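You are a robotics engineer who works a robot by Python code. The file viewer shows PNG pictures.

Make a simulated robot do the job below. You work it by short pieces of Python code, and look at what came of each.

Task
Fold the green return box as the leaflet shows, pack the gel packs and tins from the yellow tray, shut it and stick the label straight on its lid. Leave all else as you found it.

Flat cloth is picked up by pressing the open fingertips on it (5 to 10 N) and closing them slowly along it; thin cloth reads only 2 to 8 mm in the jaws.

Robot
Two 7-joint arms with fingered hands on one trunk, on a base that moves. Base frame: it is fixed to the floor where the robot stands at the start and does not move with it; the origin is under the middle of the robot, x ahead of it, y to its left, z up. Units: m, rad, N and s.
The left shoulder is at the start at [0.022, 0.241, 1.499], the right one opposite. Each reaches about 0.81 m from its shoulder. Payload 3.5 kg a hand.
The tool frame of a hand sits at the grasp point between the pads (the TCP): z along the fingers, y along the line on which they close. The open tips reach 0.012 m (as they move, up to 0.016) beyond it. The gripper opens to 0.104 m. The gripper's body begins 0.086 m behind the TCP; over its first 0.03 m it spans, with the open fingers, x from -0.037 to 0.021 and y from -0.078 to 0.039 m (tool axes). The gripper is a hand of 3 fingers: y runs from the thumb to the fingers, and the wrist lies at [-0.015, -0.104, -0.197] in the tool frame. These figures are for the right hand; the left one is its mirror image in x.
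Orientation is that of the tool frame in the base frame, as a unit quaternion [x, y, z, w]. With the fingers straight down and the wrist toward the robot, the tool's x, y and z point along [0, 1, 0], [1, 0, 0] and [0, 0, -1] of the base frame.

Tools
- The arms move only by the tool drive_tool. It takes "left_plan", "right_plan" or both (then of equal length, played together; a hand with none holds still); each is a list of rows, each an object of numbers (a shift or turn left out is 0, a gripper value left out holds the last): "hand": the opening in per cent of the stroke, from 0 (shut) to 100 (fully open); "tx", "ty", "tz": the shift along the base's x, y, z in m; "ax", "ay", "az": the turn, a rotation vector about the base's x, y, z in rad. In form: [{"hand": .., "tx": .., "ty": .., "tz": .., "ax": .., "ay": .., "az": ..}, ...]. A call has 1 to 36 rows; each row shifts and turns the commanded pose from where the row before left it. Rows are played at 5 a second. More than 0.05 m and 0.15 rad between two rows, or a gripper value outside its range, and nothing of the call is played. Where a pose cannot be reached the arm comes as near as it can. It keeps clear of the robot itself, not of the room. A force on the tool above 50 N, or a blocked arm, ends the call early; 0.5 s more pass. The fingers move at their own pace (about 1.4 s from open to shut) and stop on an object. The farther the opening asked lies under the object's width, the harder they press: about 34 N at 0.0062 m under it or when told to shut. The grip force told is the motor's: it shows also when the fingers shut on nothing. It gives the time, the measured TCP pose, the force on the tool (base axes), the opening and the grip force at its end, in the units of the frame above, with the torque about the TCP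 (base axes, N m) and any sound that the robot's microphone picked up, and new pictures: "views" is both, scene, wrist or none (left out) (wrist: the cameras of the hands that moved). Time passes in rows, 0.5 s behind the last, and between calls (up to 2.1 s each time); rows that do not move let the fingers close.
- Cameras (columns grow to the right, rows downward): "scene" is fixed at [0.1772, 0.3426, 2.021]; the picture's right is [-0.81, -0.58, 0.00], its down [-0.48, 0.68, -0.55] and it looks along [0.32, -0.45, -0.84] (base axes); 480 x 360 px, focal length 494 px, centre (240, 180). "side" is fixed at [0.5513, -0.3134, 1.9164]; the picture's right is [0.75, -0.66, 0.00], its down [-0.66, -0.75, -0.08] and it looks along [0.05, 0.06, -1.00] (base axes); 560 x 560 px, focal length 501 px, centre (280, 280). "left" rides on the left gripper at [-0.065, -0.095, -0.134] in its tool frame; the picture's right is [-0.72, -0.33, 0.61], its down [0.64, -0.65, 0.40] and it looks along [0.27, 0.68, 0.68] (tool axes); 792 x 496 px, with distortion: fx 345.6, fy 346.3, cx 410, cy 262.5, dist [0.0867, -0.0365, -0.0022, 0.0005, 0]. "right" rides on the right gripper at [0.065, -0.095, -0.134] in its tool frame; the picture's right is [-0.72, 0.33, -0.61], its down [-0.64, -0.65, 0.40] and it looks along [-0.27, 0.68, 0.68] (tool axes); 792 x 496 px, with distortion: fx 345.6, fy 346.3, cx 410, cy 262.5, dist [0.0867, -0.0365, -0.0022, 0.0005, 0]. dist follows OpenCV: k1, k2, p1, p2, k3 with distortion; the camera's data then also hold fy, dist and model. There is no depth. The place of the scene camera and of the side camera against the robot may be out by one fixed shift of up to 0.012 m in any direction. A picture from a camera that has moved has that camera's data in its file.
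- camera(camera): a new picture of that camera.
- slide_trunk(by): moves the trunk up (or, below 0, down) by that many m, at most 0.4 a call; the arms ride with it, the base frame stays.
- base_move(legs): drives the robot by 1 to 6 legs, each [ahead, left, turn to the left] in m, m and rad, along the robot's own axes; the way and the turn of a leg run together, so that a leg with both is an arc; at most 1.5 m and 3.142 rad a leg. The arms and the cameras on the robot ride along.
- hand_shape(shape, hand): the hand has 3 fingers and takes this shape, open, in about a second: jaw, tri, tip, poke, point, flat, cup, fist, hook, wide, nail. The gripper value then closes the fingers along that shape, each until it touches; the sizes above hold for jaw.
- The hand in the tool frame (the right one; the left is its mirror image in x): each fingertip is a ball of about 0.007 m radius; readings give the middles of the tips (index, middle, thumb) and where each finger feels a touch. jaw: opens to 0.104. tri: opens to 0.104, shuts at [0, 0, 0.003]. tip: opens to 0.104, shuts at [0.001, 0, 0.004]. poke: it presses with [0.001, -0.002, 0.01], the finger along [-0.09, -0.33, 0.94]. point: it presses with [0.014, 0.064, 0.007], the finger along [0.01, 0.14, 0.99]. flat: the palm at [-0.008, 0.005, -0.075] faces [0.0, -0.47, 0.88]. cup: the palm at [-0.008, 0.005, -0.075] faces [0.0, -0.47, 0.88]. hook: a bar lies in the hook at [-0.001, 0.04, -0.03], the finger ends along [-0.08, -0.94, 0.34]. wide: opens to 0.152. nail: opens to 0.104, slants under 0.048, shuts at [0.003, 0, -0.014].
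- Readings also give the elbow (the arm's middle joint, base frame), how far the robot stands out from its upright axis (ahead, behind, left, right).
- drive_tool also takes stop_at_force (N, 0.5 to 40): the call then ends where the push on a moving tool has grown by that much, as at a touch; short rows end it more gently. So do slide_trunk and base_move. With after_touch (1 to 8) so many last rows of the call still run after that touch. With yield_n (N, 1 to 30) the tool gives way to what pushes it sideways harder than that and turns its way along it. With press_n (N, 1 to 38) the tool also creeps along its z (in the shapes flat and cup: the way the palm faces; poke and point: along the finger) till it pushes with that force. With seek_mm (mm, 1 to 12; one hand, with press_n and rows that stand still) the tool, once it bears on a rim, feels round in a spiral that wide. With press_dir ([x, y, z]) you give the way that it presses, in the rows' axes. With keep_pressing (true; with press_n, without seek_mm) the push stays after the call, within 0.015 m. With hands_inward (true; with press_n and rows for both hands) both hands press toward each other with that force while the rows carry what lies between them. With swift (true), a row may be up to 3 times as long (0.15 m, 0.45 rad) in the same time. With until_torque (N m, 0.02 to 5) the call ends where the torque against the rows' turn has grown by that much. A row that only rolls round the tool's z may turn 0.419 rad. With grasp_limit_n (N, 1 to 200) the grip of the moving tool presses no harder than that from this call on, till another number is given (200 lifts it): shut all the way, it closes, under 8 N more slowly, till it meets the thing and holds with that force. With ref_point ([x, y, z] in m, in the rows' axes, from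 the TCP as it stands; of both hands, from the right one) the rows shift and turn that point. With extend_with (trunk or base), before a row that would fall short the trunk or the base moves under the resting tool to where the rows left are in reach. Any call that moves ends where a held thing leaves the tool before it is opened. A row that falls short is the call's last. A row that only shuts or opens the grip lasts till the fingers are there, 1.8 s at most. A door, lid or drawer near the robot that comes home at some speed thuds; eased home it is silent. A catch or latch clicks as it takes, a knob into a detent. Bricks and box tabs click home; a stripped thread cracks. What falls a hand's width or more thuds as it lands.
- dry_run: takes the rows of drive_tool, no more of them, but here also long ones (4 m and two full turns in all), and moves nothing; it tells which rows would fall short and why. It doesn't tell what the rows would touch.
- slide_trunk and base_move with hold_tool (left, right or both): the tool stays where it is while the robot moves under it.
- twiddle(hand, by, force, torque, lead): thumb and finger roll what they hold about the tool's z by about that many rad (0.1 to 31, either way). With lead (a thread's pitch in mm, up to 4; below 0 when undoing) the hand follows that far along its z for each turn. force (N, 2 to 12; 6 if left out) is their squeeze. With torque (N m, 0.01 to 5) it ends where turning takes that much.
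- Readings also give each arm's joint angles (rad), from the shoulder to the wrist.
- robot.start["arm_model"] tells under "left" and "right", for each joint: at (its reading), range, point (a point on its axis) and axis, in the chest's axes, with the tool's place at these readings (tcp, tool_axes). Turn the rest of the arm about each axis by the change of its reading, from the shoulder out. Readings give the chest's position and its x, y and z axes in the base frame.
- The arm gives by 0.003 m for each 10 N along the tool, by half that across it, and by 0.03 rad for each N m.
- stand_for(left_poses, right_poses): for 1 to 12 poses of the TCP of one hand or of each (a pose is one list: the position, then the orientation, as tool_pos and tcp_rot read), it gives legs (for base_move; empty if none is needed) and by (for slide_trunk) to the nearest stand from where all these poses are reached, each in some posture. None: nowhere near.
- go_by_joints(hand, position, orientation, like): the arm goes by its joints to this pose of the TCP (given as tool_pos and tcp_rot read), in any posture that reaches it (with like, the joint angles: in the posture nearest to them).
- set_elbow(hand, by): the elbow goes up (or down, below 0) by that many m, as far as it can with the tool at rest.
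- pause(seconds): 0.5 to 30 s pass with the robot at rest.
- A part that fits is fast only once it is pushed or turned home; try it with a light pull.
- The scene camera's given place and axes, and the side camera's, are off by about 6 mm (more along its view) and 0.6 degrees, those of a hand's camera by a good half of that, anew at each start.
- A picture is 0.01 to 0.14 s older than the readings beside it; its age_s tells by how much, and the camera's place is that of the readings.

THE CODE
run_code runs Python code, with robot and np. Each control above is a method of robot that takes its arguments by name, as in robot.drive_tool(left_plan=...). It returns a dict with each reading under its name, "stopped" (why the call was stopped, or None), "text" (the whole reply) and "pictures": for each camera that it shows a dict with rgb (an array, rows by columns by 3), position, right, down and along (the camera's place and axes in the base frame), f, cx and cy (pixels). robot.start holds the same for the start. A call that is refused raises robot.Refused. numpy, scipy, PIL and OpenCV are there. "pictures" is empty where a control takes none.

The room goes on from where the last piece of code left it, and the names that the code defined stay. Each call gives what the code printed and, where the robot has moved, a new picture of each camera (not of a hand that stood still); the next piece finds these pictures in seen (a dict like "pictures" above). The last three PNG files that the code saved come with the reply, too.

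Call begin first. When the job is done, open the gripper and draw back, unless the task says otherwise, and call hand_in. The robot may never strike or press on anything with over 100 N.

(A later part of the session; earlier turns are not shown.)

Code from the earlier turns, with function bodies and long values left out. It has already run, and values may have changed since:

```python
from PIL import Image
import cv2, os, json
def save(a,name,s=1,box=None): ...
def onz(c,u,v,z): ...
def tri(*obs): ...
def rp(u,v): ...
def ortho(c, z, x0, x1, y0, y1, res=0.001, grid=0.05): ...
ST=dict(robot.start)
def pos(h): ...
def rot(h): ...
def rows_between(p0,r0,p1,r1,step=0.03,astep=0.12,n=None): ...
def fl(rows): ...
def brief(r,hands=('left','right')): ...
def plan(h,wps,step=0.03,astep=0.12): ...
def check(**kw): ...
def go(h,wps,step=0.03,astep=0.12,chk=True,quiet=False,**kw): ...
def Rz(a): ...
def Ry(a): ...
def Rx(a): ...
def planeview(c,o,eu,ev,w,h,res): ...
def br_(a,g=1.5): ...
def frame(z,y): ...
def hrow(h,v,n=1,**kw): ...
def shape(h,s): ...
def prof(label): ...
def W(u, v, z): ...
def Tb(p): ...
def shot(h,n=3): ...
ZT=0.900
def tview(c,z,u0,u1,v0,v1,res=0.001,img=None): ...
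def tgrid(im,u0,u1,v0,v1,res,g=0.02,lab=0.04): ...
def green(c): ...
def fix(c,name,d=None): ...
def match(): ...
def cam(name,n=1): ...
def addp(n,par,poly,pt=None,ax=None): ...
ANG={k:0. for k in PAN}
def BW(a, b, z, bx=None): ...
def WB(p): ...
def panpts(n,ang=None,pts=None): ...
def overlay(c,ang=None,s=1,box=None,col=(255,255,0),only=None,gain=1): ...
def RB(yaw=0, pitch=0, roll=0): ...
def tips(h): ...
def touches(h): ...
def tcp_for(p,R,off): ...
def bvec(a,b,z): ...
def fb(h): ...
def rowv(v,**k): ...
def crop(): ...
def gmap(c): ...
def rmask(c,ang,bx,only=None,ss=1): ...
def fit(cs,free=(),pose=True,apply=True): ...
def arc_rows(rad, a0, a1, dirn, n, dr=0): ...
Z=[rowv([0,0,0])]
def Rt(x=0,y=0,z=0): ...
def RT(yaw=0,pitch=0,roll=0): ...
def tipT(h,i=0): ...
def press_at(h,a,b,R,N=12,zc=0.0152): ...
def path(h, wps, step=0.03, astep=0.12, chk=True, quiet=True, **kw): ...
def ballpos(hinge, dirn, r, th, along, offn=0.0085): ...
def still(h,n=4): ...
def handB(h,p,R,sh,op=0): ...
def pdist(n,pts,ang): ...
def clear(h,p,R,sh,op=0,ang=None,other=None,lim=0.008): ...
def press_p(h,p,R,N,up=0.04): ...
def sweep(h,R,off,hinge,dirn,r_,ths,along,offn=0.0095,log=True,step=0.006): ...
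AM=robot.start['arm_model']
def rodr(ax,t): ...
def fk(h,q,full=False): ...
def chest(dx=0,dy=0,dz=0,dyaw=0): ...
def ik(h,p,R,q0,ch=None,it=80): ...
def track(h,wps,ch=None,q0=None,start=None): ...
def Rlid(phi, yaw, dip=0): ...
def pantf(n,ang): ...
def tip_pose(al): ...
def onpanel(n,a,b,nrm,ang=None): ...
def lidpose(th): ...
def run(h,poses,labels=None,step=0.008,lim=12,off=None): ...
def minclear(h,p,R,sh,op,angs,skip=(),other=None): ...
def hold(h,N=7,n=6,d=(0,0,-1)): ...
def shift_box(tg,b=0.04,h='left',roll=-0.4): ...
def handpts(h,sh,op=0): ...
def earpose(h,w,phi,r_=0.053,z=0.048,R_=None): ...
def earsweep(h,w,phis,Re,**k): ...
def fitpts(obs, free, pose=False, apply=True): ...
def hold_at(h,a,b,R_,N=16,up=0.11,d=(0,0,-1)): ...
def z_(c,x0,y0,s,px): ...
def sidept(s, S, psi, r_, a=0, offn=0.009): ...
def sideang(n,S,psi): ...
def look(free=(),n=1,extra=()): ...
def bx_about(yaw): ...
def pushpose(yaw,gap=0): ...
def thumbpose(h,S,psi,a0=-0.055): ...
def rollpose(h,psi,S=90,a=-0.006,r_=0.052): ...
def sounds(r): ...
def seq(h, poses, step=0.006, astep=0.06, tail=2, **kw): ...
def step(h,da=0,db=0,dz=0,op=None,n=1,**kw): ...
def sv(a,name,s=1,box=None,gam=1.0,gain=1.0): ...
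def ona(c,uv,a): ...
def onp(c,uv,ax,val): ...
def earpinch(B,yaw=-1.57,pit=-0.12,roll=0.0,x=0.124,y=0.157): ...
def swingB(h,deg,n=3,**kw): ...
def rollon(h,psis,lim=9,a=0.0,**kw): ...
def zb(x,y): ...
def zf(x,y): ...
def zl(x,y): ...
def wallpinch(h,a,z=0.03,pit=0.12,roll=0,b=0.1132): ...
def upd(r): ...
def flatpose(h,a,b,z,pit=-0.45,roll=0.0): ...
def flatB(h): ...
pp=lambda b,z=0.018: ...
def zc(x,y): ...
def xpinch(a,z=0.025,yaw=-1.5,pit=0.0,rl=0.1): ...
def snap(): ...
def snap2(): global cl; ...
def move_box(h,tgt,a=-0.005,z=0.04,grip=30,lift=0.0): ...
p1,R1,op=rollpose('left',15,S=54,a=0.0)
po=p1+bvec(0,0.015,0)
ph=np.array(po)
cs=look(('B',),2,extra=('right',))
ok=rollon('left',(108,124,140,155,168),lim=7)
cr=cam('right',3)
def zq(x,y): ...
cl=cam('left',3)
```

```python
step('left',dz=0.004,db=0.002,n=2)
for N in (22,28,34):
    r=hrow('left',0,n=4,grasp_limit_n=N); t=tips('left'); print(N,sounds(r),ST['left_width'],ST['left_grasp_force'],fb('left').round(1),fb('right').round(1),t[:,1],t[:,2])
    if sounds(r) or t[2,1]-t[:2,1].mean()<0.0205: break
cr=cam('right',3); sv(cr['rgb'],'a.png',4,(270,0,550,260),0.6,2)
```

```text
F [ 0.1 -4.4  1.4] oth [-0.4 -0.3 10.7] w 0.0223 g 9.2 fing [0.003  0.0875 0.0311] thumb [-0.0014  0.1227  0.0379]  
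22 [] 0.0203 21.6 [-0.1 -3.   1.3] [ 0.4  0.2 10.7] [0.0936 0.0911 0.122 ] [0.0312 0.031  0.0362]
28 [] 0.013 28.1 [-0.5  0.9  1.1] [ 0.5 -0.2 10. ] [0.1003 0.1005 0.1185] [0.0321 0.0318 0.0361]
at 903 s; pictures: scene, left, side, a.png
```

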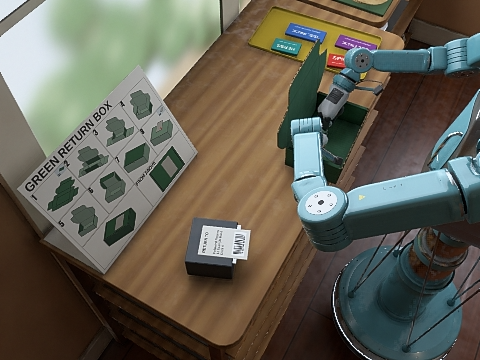

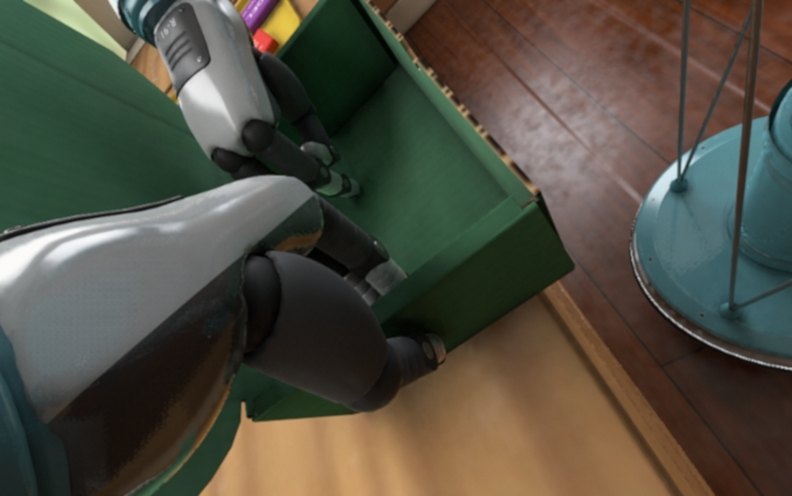

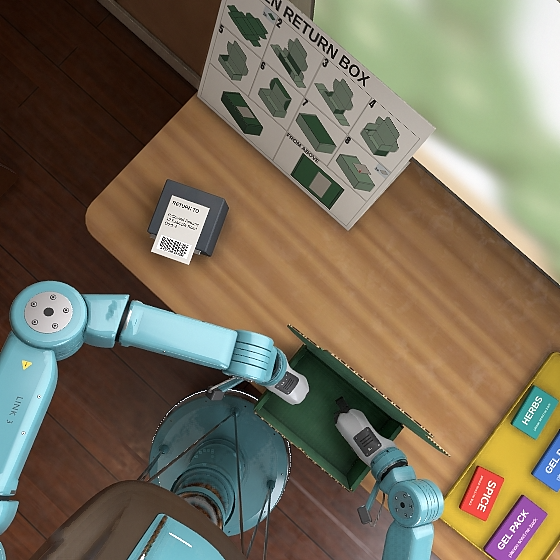

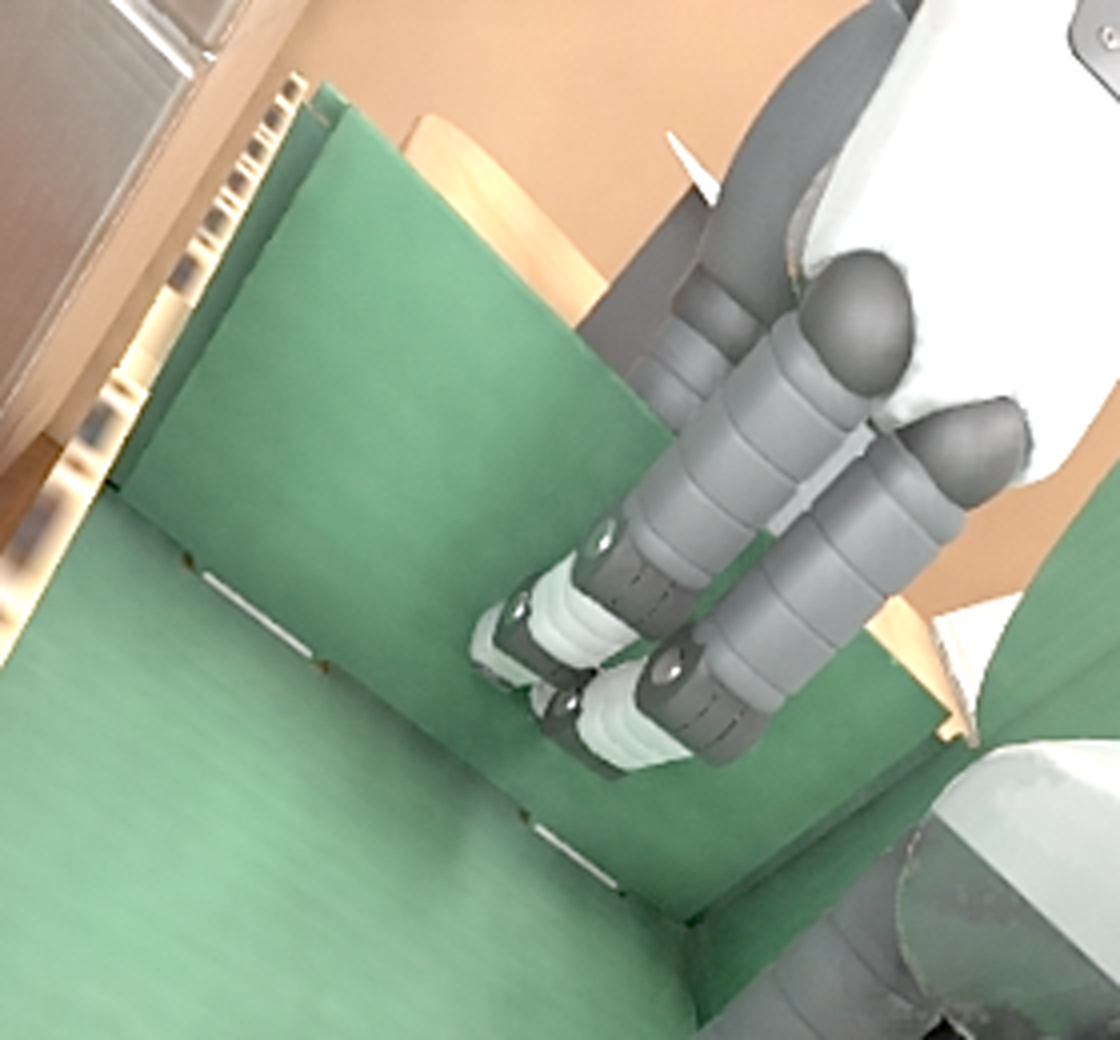

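```python
ims=[]
def snapr():
    global cr
    cr=cam('right',3); ims.append(sv(cr['rgb'],None,4,(290,100,450,250),0.6,2))
r=hrow('left',0,n=4,grasp_limit_n=4); print(sounds(r),ST['left_width'],ST['left_grasp_force'],fb('left').round(1)); snapr()
step('left',dz=-0.003,n=2); snapr()
Image.fromarray(np.hstack(ims)).save('a.png')
```

```text
!! heard: click, click
['heard: click, click'] 0.0132 4.2 [-0.8  2.2  1.1]
F [-0.2  2.2  2.2] oth [ 0.  -1.3 10.4] w 0.0116 g 4.2 fing [0.0011 0.0982 0.0288] thumb [-0.003   0.1216  0.0328]
at 905 s; pictures: scene, side, a.png
```

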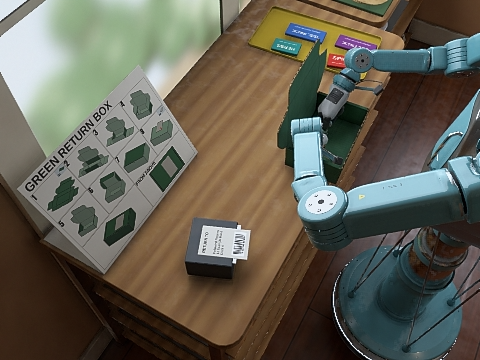

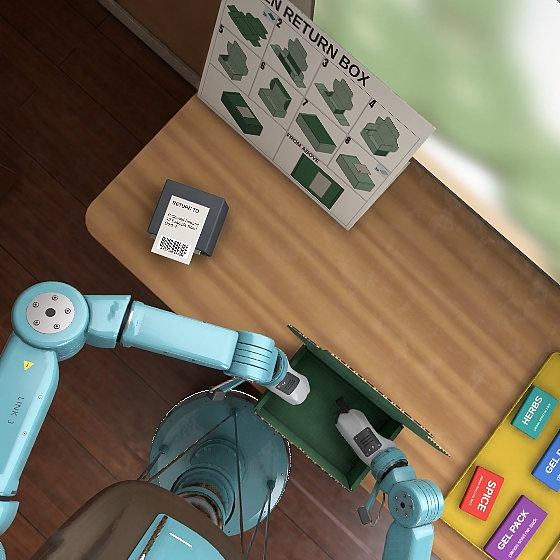

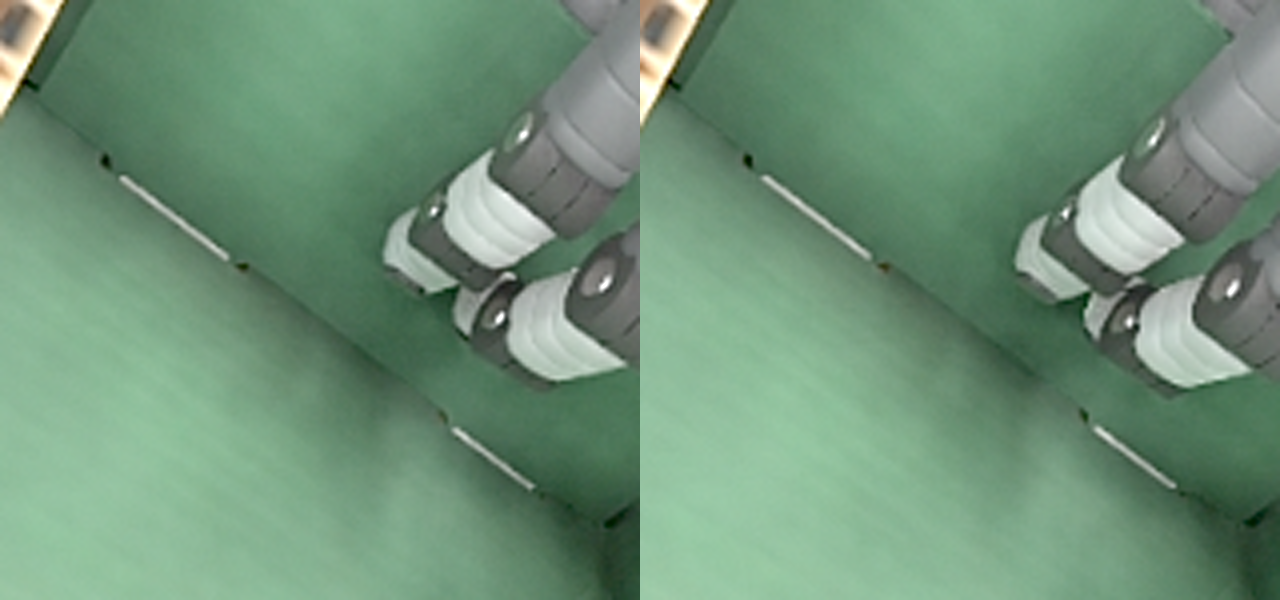

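```python
r=hrow('left',35,n=3,grasp_limit_n=200)
p=pos('left'); path('left',[(p+[0,0,0.08],None),(p+[0,0,0.11]+bvec(-0.03,0.06,0),RB(-1.4,-0.1))],step=0.02)
r=upd(robot.pause(seconds=1.5))
cr=cam('right',6); sv(cr['rgb'],'a.png',5,(280,60,500,260),0.6,2)
ANG.update(SL=90,TL=90,IL=90)
cs=look(('B','F','SL','SR'),2,extra=('right','left'))
```

```text
!! heard: click, click
{'u': -0.1344, 'v': -0.02, 'yaw': 0.0598} {'B': 87.1, 'F': 87.0, 'SL': 89.5, 'SR': 93.1} -212337 -212337
at 911 s; pictures: scene, left, side, a.png
```

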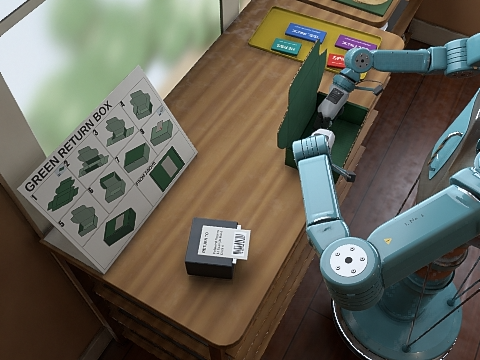

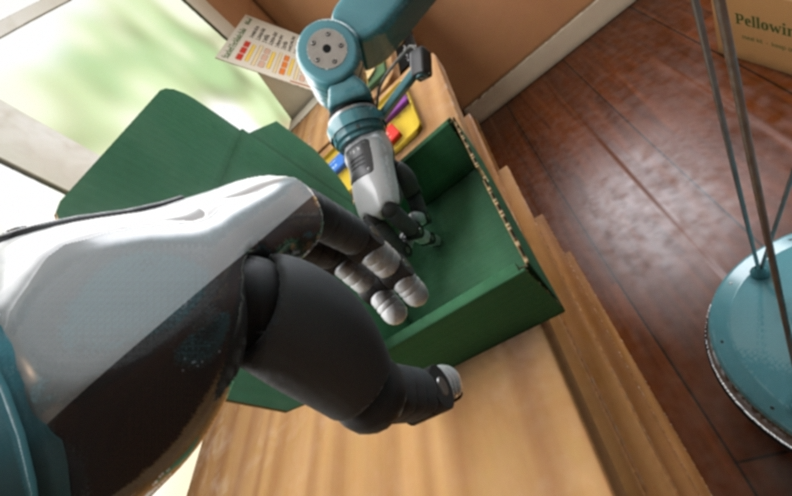

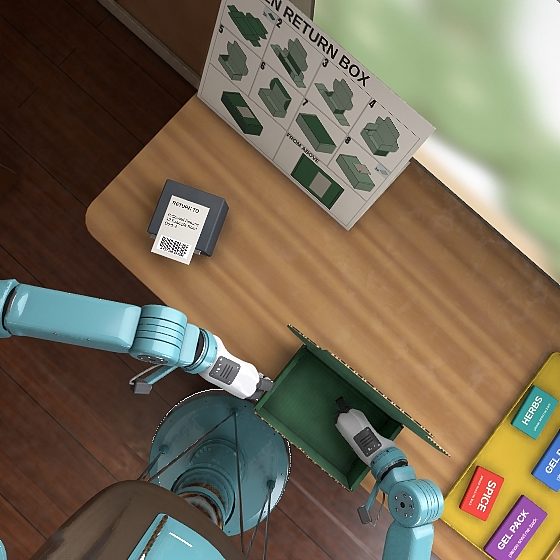

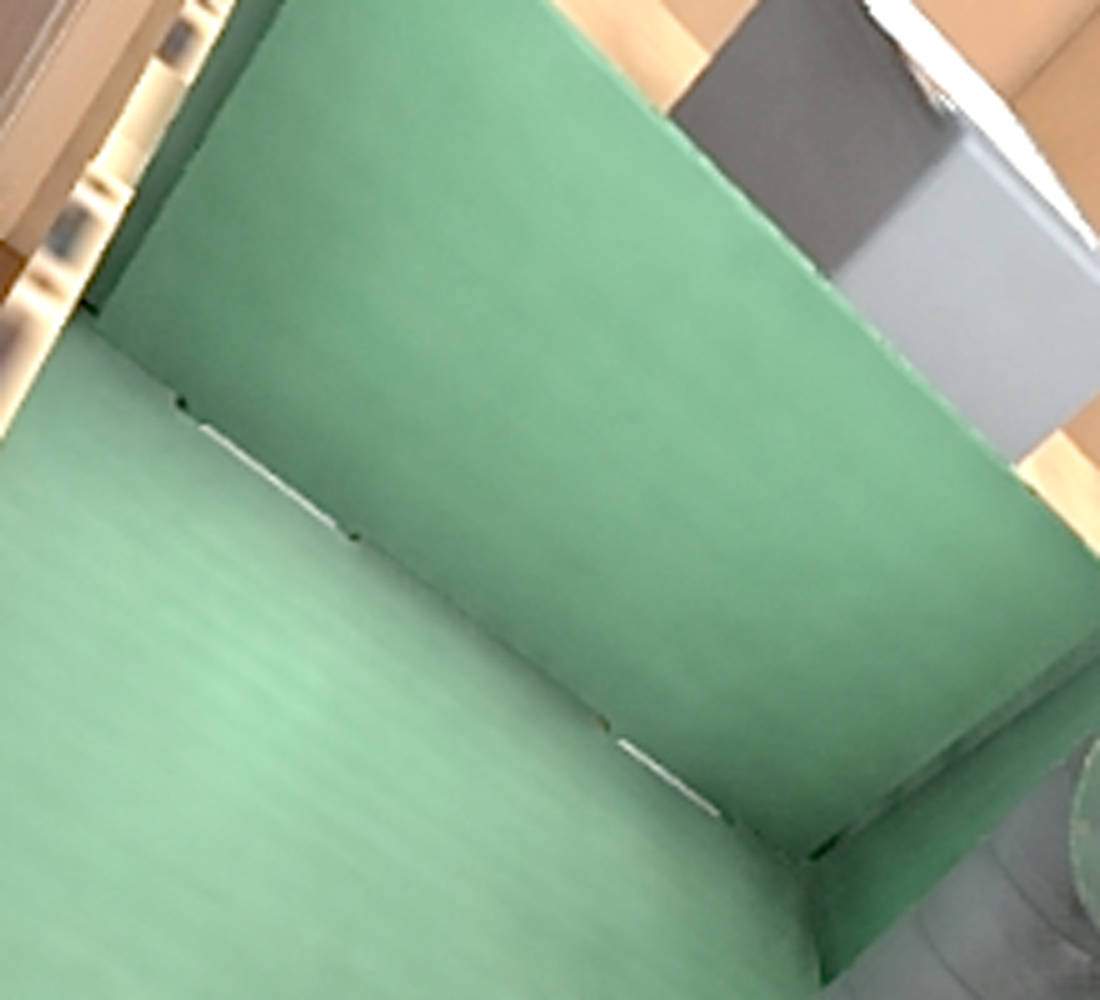

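```python
ANG.update(SR=90,SL=90); cs=look(('B',),2,extra=('right',))
shape('left','flat')
p,R_=flatpose('left',0.008,0.112,0.085,pit=-0.38,roll=0.0)
print(Tb(p+R_.apply([0.015,-0.104,-0.197])).round(3),Tb(p+R_.apply([-0.065,-0.095,-0.134])).round(3))
path('left',[(p+[0,0,0.05],R_),(p+[0,0,0.012],R_)],step=0.02)
path('left',[(p-[0,0,0.018],R_)],step=0.002,stop_at_force=2); print(tips('left'),ST.get('left_touch'))
ims=[]
def snapr():
    global cr
    cr=cam('right',4); ims.append(sv(cr['rgb'],None,5,(300,120,440,245),0.6,2))
r=upd(robot.drive_tool(left_plan=Z*10,press_n=20,press_dir=[0,0,-1])); print(fb('left').round(1),fb('right').round(1)); snapr()
path('left',[(pos('left')+[0,0,0.035],None)],step=0.005); r=upd(robot.pause(seconds=1)); snapr()
Image.fromarray(np.hstack(ims)).save('a.png')
```

```text
{'u': -0.1345, 'v': -0.0155, 'yaw': 0.054} {'B': 86.8} -173401 -173401
[-0.14   0.33   1.074] [-0.219  0.294  1.019]
time: 917.8 | Ltool_pos: [0.4587, -0.333, 0.9136] | Ltcp_rot: [0.978, 0.08, 0.015, 0.191] | Lforce: [-0.5, -0.1, 2.1] | Lwrist_torque: [-0.1, 0.01, -0.01] | Lwidth: 0.0 | Lgrasp_force: 0.2 | Ltouch: [[-0.0116, 0.0833, -0.0309], -, -] | stopped in row 16 (left hand): the force on the tool changed by as much as was asked; the commanded pose now lies on the row's line, as far along as the tool got
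[[-0.0129  0.094   0.0747]
 [ 0.0092  0.0833  0.0722]
 [-0.0426  0.1384  0.0788]] [[-0.0116, 0.0833, -0.0309], None, None]
[-1.  -0.5 16. ] [ 1.1 -0.2  9.7]
at 923 s; pictures: scene, left, side, a.png
```

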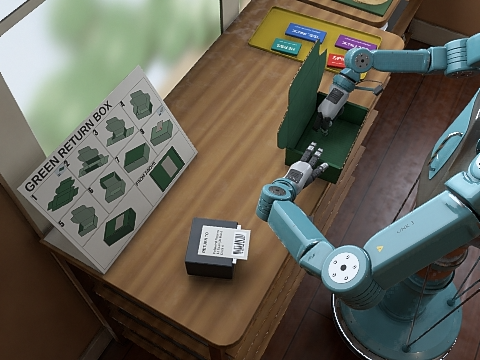

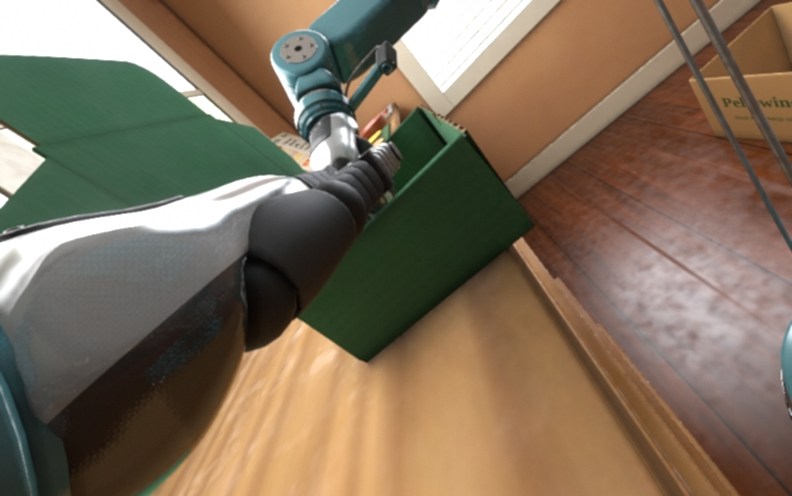

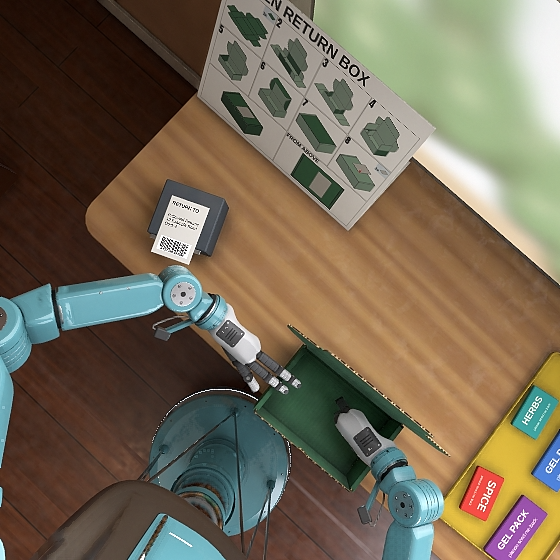

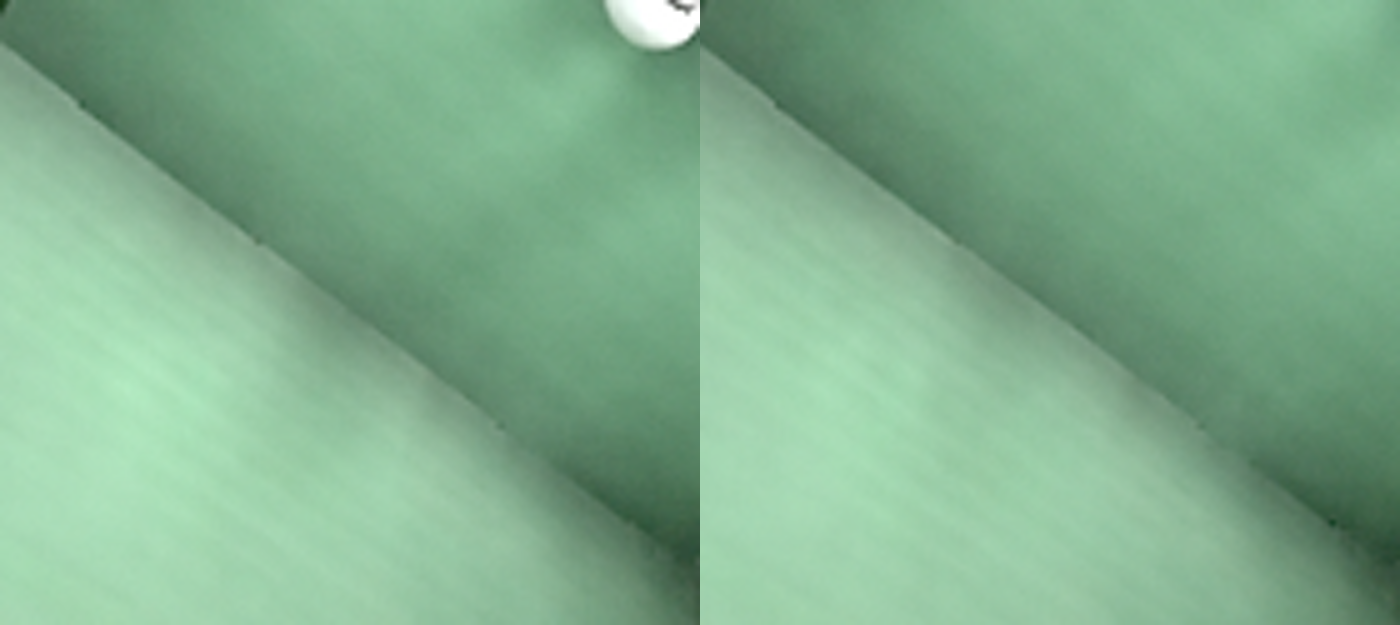

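```python
path('left',[(pos('left')+[0,0,0.09]+bvec(-0.03,0.03,0),None)],step=0.025)
shape('left','jaw'); hrow('left',35)
p=pos('right'); path('right',[(p+[0,0,0.02],None)],step=0.007); path('right',[(p+[0,0,0.11],None),(p+[0,0,0.11]+bvec(-0.015,-0.08,0),RB(1.55,0.0))],step=0.025)
shape('right','jaw'); hrow('right',35)
cs=look(('B',),2)
move_box('right',dict(u=-0.065,v=-0.02,yaw=0.0))
cs=look(('B','F'),2)
save(overlay(cs[0],s=3,box=(190,220,480,490)),'b.png')
```

```text
{'u': -0.1351, 'v': -0.0189, 'yaw': 0.0595} {'B': 86.6} -16908 -16908
pinch [-0.1053 -0.1039 -0.1245] [-0.1  0.3  0.1]
moved [-1.6 -0.  -0.3]
{'u': -0.0705, 'v': -0.0249, 'yaw': 0.0585} {'B': 86.7, 'F': 86.2} -18680 -18680
at 944 s; pictures: scene, right, left, side, b.png
```

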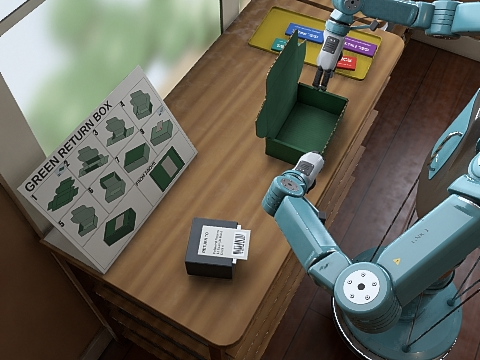

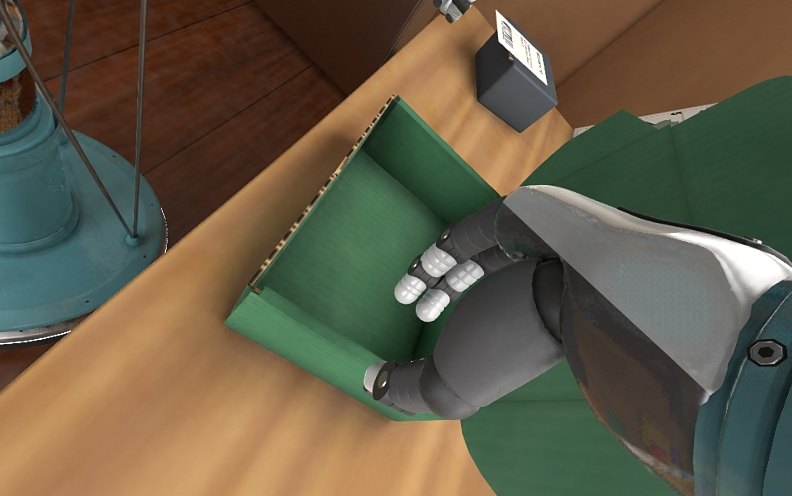

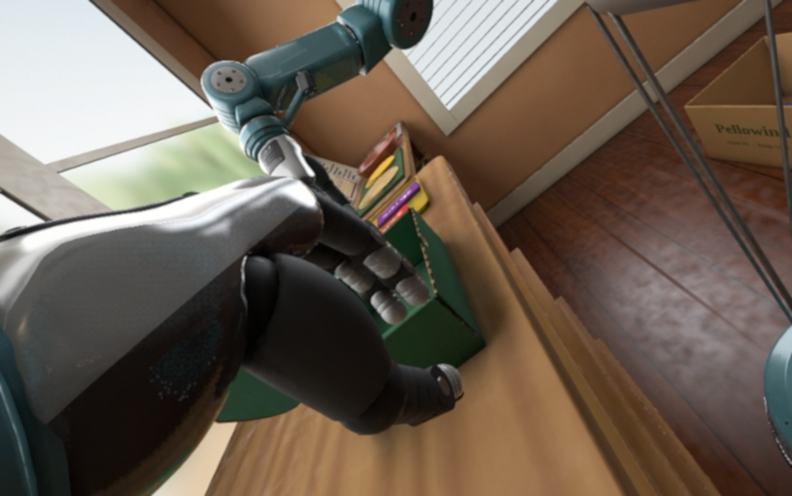

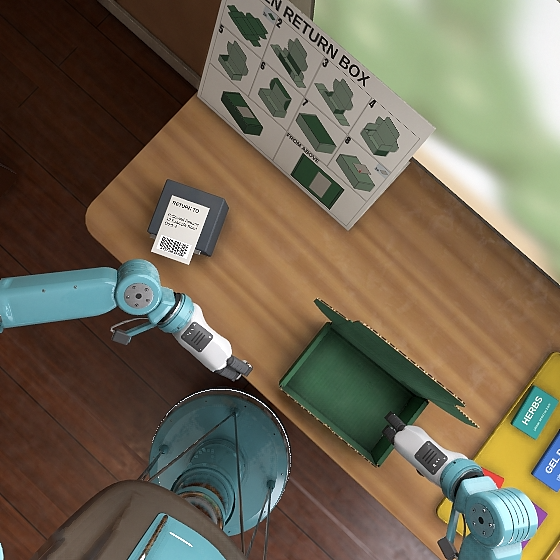

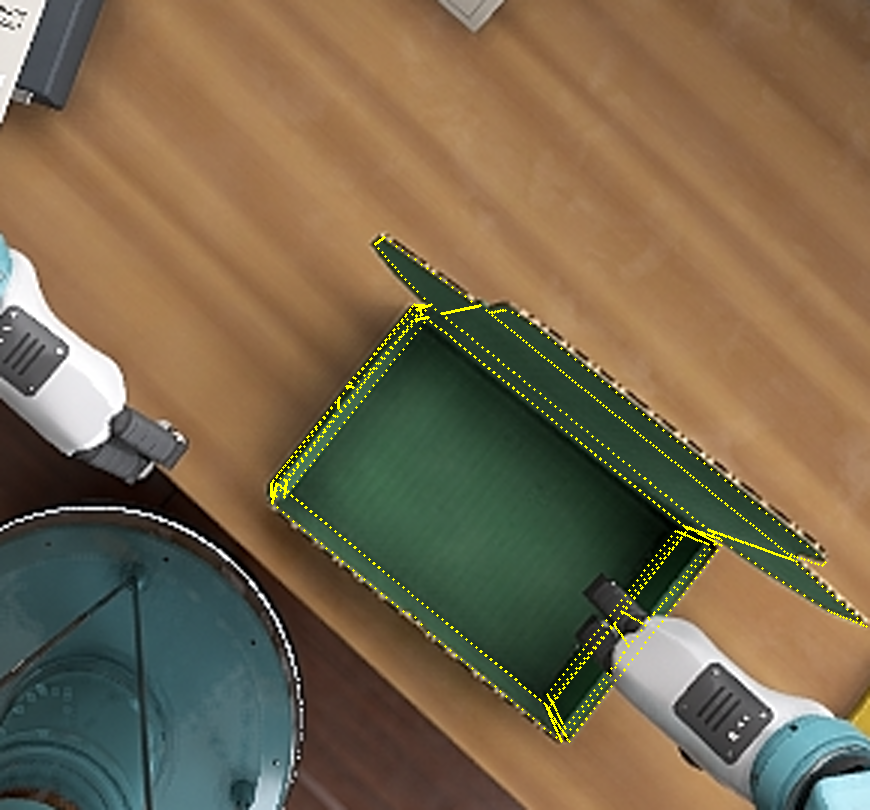

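```python
def TW(u,v,z): return np.array(W(u,v,ZT+z))
pv=TW(-0.06,-0.44,0.15); Rv=RT(0.35,0.1)
track('right',[(pos('right')+[0,0,0.04],rot('right')),(TW(-0.1,-0.3,0.16),RT(0.9,0)),(pv,Rv)])
```

```text
  err 0.000 [ 0.9   0.47 -0.67  1.52  1.31 -1.6  -0.84] elbow [-0.29 -0.36  1.18]
  err 0.000 [ 0.47  0.94 -0.29  1.83  1.35 -1.32 -0.49] elbow [-0.41 -0.47  1.18]
  err 0.000 [ 0.52  1.   -0.24  1.53  1.17 -1.29 -0.25] elbow [-0.41 -0.49  1.2 ]
at 944 s; pictures: none, as the robot has not moved
```

```python
path('right',[(pos('right')+[0,0,0.04],None),(TW(-0.1,-0.27,0.16),RT(0.9,0.1))],step=0.03)
s1=cam('side',3)
path('right',[(TW(-0.08,-0.44,0.17),RT(0.2,0.15))],step=0.03)
v1=cam('right',4)
path('right',[(TW(-0.02,-0.52,0.15),RT(0.35,0.15))],step=0.03)
v2=cam('right',4)
sv(v1['rgb'],'a.png',1.6); sv(v2['rgb'],'b.png',1.6)
print(Tb(v1['position']),Tb(v2['position']))
```

```text
[-0.1675 -0.3886  1.2228] [-0.1129 -0.4825  1.2022]
at 949 s; pictures: scene, right, side, a.png, b.png
```

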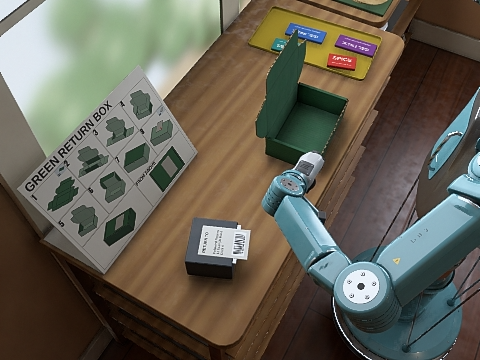

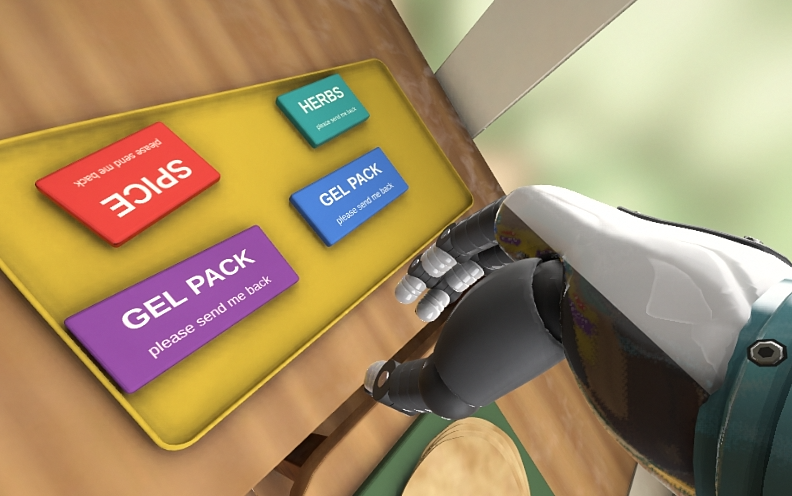

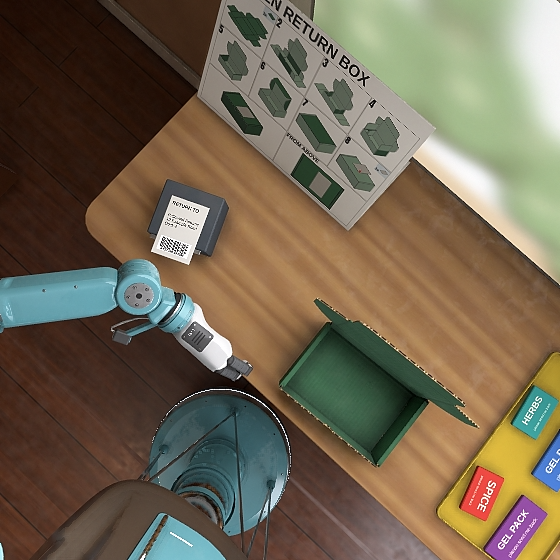

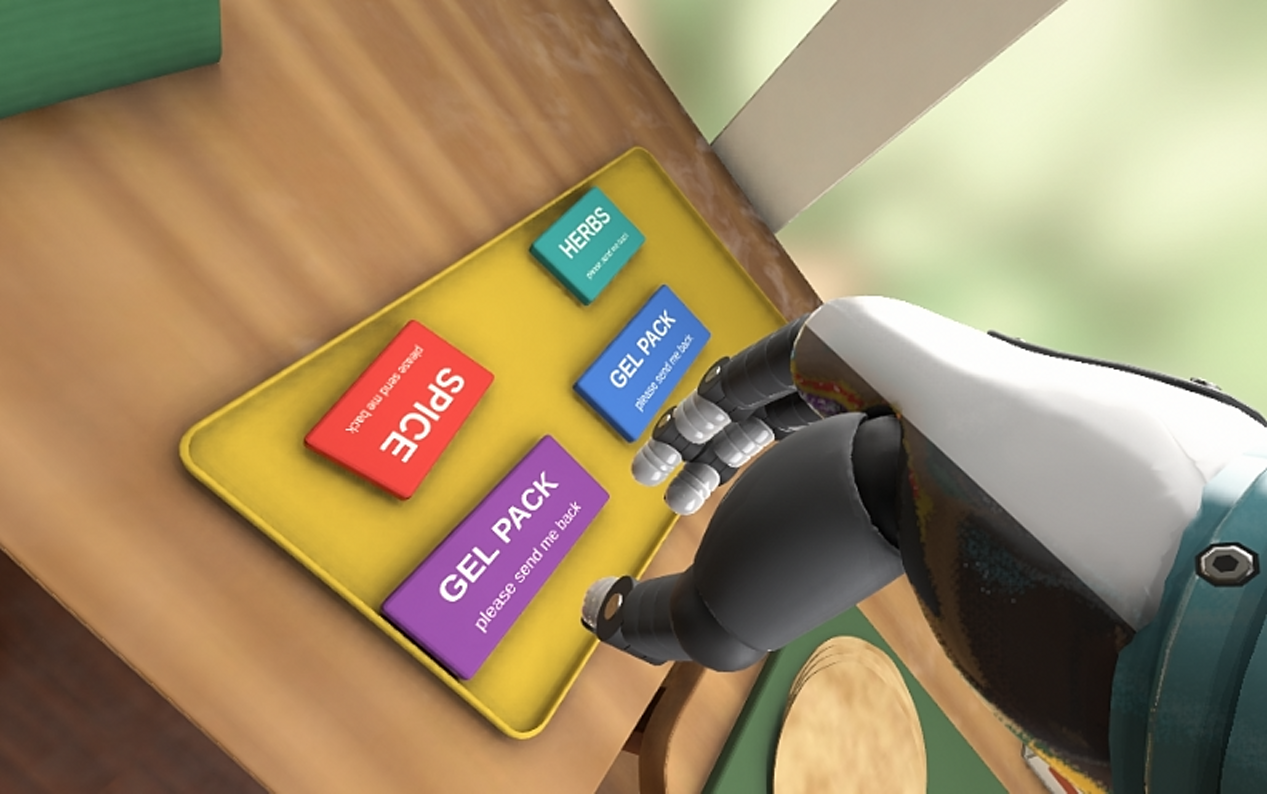

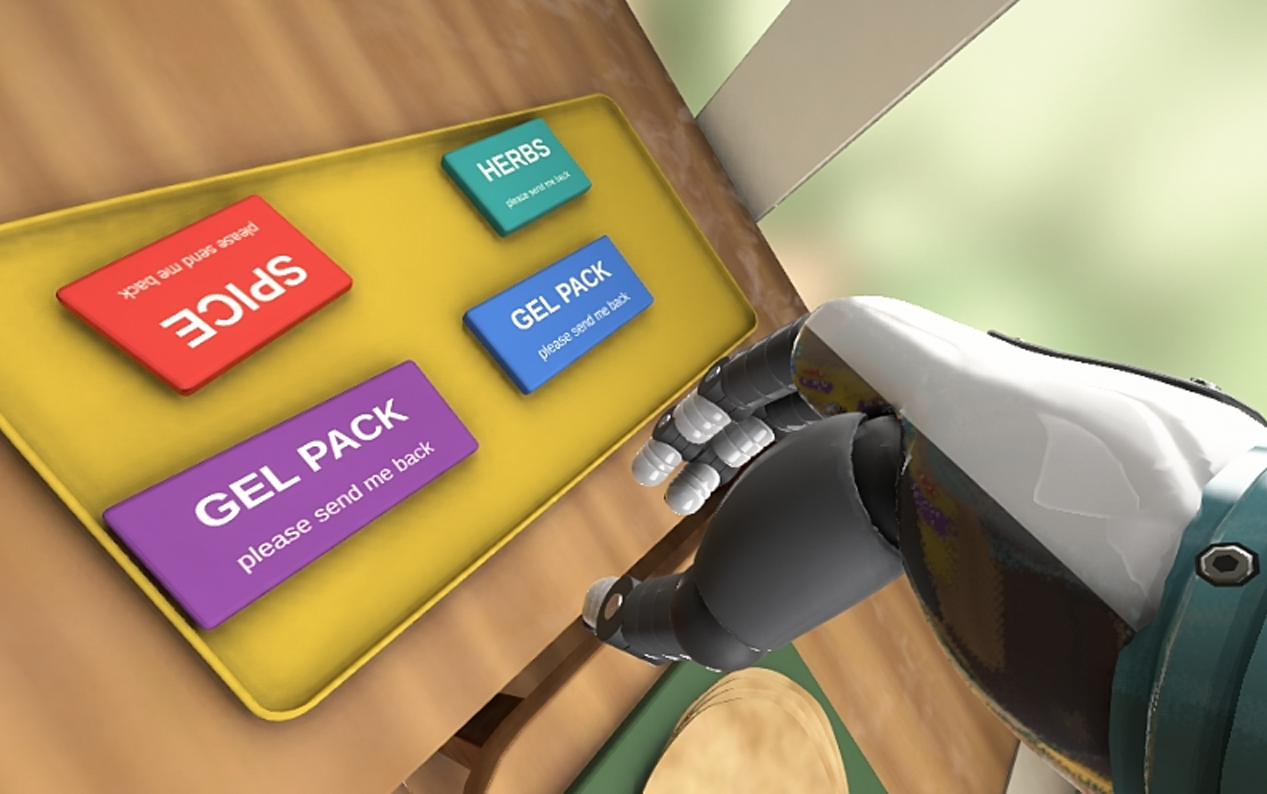

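```python
f=lambda q:((q[0]+.5)/1.6-.5,(q[1]+.5)/1.6-.5)
C1=dict(spice=[(412,318),(496,375),(405,498),(303,440)],purple=[(549,433),(611,496),(468,681),(381,608)],blue=[(665,283),(712,336),(635,437),(577,376)],herbs=[(594,185),(646,234),(591,299),(533,243)])
C2=dict(spice=[(256,193),(355,282),(185,391),(54,292)],purple=[(412,358),(480,447),(207,631),(101,512)],blue=[(608,234),(655,297),(531,389),(467,312)],herbs=[(541,116),(593,182),(511,230),(446,153)])
IT={}
for n in C1:
    P3=[]
    for a,b in zip(C1[n],C2[n]):
        p,e=tri((v1,*f(a)),(v2,*f(b))); P3.append(Tb(p))
    P3=np.array(P3); z=P3[:,2].mean()
    Q=np.mean([[Tb(onz(v,*f(a),z)) for a in C[n]] for v,C in ((v1,C1),(v2,C2))],0)
    L=(Q[0]-Q[3]+Q[1]-Q[2])/2; Wd=(Q[0]-Q[1]+Q[3]-Q[2])/2
    IT[n]=dict(c=Q.mean(0),L=np.linalg.norm(L),W=np.linalg.norm(Wd),ang=np.arctan2(L[1],L[0]),Q=Q)
    print(n,'z',P3[:,2].round(4),'c',Q.mean(0).round(4),'L %.4f W %.4f ang %.3f'%(IT[n]['L'],IT[n]['W'],IT[n]['ang']))
for a,b in (((640,146),(603,94)),((526,739),(275,721))):
    p,e=tri((v1,*f(a)),(v2,*f(b))); print('rim',Tb(p).round(4),e)
im=np.hstack([tview(v1,0.918,-0.17,0.3,-0.58,-0.26,0.0005),tview(v2,0.918,-0.17,0.3,-0.58,-0.26,0.0005)]); sv(im,'a.png')
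```

```text
spice z [0.9113 0.91   0.9069 0.9111] c [-0.0464 -0.3437  0.9098] L 0.0898 W 0.0553 ang 0.283
purple z [0.9126 0.9118 0.9097 0.9121] c [-0.0571 -0.4391  0.9115] L 0.1300 W 0.0573 ang 0.077
blue z [0.9116 0.9207 0.9087 0.9052] c [ 0.1157 -0.4121  0.9116] L 0.1284 W 0.0567 ang 0.112
herbs z [0.9105 0.9103 0.9062 0.9123] c [ 0.1445 -0.3186  0.9098] L 0.0887 W 0.0547 ang 0.180
rim [ 0.2492 -0.2763  0.9146] [0.0004, 0.0004]
rim [-0.1188 -0.5164  0.9093] [0.0002, 0.0002]
at 949 s; pictures: a.png
```

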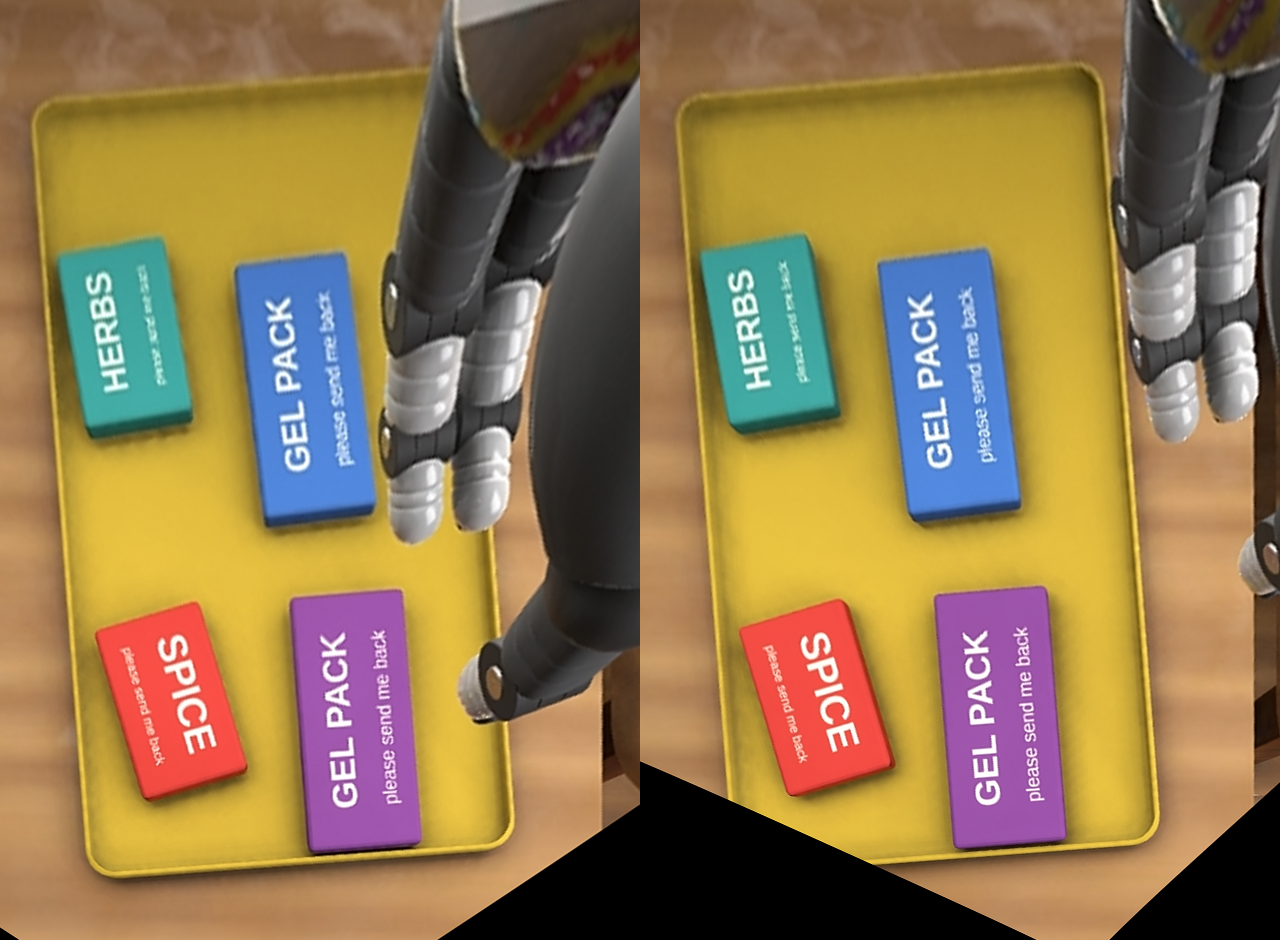

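```python
s1=cam('side',4)
im=np.hstack([tview(s1,0.917,-0.17,0.3,-0.50,-0.26,0.0005),tview(v1,0.917,-0.17,0.3,-0.50,-0.26,0.0005),tview(v2,0.917,-0.17,0.3,-0.50,-0.26,0.0005)]); sv(im,'a.png')
def topmask(im,n):
    r,g,b=[im[...,i].astype(float) for i in range(3)]
    return dict(spice=(r>1.8*g)&(r>1.8*b)&(r>170),purple=(b>1.4*g)&(r>1.3*g)&(r>110),blue=(b>1.3*g)&(b>2*r)&(b>140),herbs=(g>1.8*r)&(b>1.6*r)&(g>120)&(b<1.15*g))[n]
def rect(c,n,z):
    im=tview(c,z,-0.17,0.3,-0.52,-0.26,0.0005); m=topmask(im,n).astype(np.uint8)
    m=cv2.morphologyEx(m,cv2.MORPH_CLOSE,np.ones((9,9),np.uint8)); m=cv2.morphologyEx(m,cv2.MORPH_OPEN,np.ones((5,5),np.uint8))
    cn=max(cv2.findContours(m,cv2.RETR_EXTERNAL,cv2.CHAIN_APPROX_NONE)[0],key=cv2.contourArea)
    (x,y),(w,h),an=cv2.minAreaRect(cn)
    if w>h: w,h,an=h,w,an-90
    return np.array([0.3-y*0.0005,-0.26-x*0.0005,h*0.0005,w*0.0005,-np.radians(an)])
for n in C1:
    for z in (0.912,0.918): print(n,z,[rect(c,n,z).round(4).tolist() for c in (s1,v1,v2)])
print(np.array(AM['right']['range']).round(2))
for n in ('purple','blue'):
    c=IT[n]['c']
    for pit in (0,): 
        R_=RT(1.57+IT[n]['ang'],pit); track('right',[(W(c[0],c[1],1.02),R_),(W(c[0],c[1],0.915),R_)])
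for n in ('spice','herbs'):
    c=IT[n]['c']; R_=RT(IT[n]['ang'],0); track('right',[(W(c[0],c[1],1.02),R_),(W(c[0],c[1],0.915),R_)])
```

```text
spice 0.912 [[-0.0474, -0.3462, 0.0909, 0.055, 0.2915], [-0.0473, -0.3445, 0.0896, 0.0558, 0.2932], [-0.0468, -0.3448, 0.0898, 0.0569, 0.2881]]
spice 0.918 [[-0.0476, -0.3431, 0.0904, 0.0546, 0.2903], [-0.0495, -0.3455, 0.0879, 0.0547, 0.2965], [-0.0482, -0.3475, 0.0879, 0.0554, 0.2904]]
purple 0.912 [[-0.0581, -0.4404, 0.1289, 0.0562, 0.0768], [-0.0579, -0.4386, 0.1287, 0.0568, 0.0798], [-0.0572, -0.4391, 0.1294, 0.0576, 0.0801]]
purple 0.918 [[-0.0581, -0.4368, 0.1281, 0.0558, 0.0775], [-0.06, -0.4377, 0.1262, 0.0556, 0.0796], [-0.0584, -0.44, 0.1267, 0.0564, 0.0798]]
blue 0.912 [[0.0944, -0.4165, 0.0914, 0.0559, 0.1194], [0.1123, -0.4126, 0.1283, 0.056, 0.123], [0.1135, -0.413, 0.1289, 0.0568, 0.1222]]
blue 0.918 [[0.0933, -0.4131, 0.0905, 0.0557, 0.1194], [0.107, -0.4121, 0.1259, 0.0549, 0.1222], [0.1087, -0.4144, 0.1263, 0.0554, 0.1229]]
herbs 0.912 [[0.1393, -0.3219, 0.0878, 0.0534, 0.1698], [0.1394, -0.3206, 0.088, 0.0544, 0.1698], [0.1404, -0.3205, 0.0885, 0.0552, 0.1722]]
herbs 0.918 [[0.1382, -0.3189, 0.0872, 0.053, 0.168], [0.1334, -0.3219, 0.0865, 0.0534, 0.1716], [0.135, -0.3239, 0.0865, 0.054, 0.1722]]
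[[-1.15  2.97]
 [-0.4   2.57]
 [-2.57  2.57]
 [ 0.03  2.51]
 [-2.86  2.86]
 [-2.01  2.01]
 [-3.    3.  ]]
  err 0.000 [ 1.17  0.66 -0.51  0.39  1.31 -1.81 -2.03] elbow [-0.28 -0.41  1.26]
  err 0.021 [ 1.07  0.58 -0.51  0.2   1.29 -1.58 -2.22] elbow [-0.27 -0.39  1.23]
  err 0.107 [ 1.39  0.42 -0.42  0.08  1.03 -1.53 -2.1 ] elbow [-0.25 -0.36  1.27]
  err 0.126 [ 1.23  0.39 -0.39  0.08  1.06 -1.36 -2.18] elbow [-0.26 -0.36  1.22]
  err 0.000 [ 0.43  0.85 -0.29  1.74  0.9  -1.19  0.06] elbow [-0.41 -0.46  1.16]
  err 0.000 [ 0.34  0.74 -0.35  1.52  0.82 -0.94 -0.07] elbow [-0.42 -0.43  1.13]
  err 0.000 [ 1.24  0.29 -0.5   0.36  0.79 -0.9  -0.36] elbow [-0.23 -0.31  1.26]
  err 0.025 [ 1.13  0.23 -0.45  0.2   0.84 -0.62 -0.51] elbow [-0.24 -0.29  1.22]
at 949 s; pictures: a.png
```

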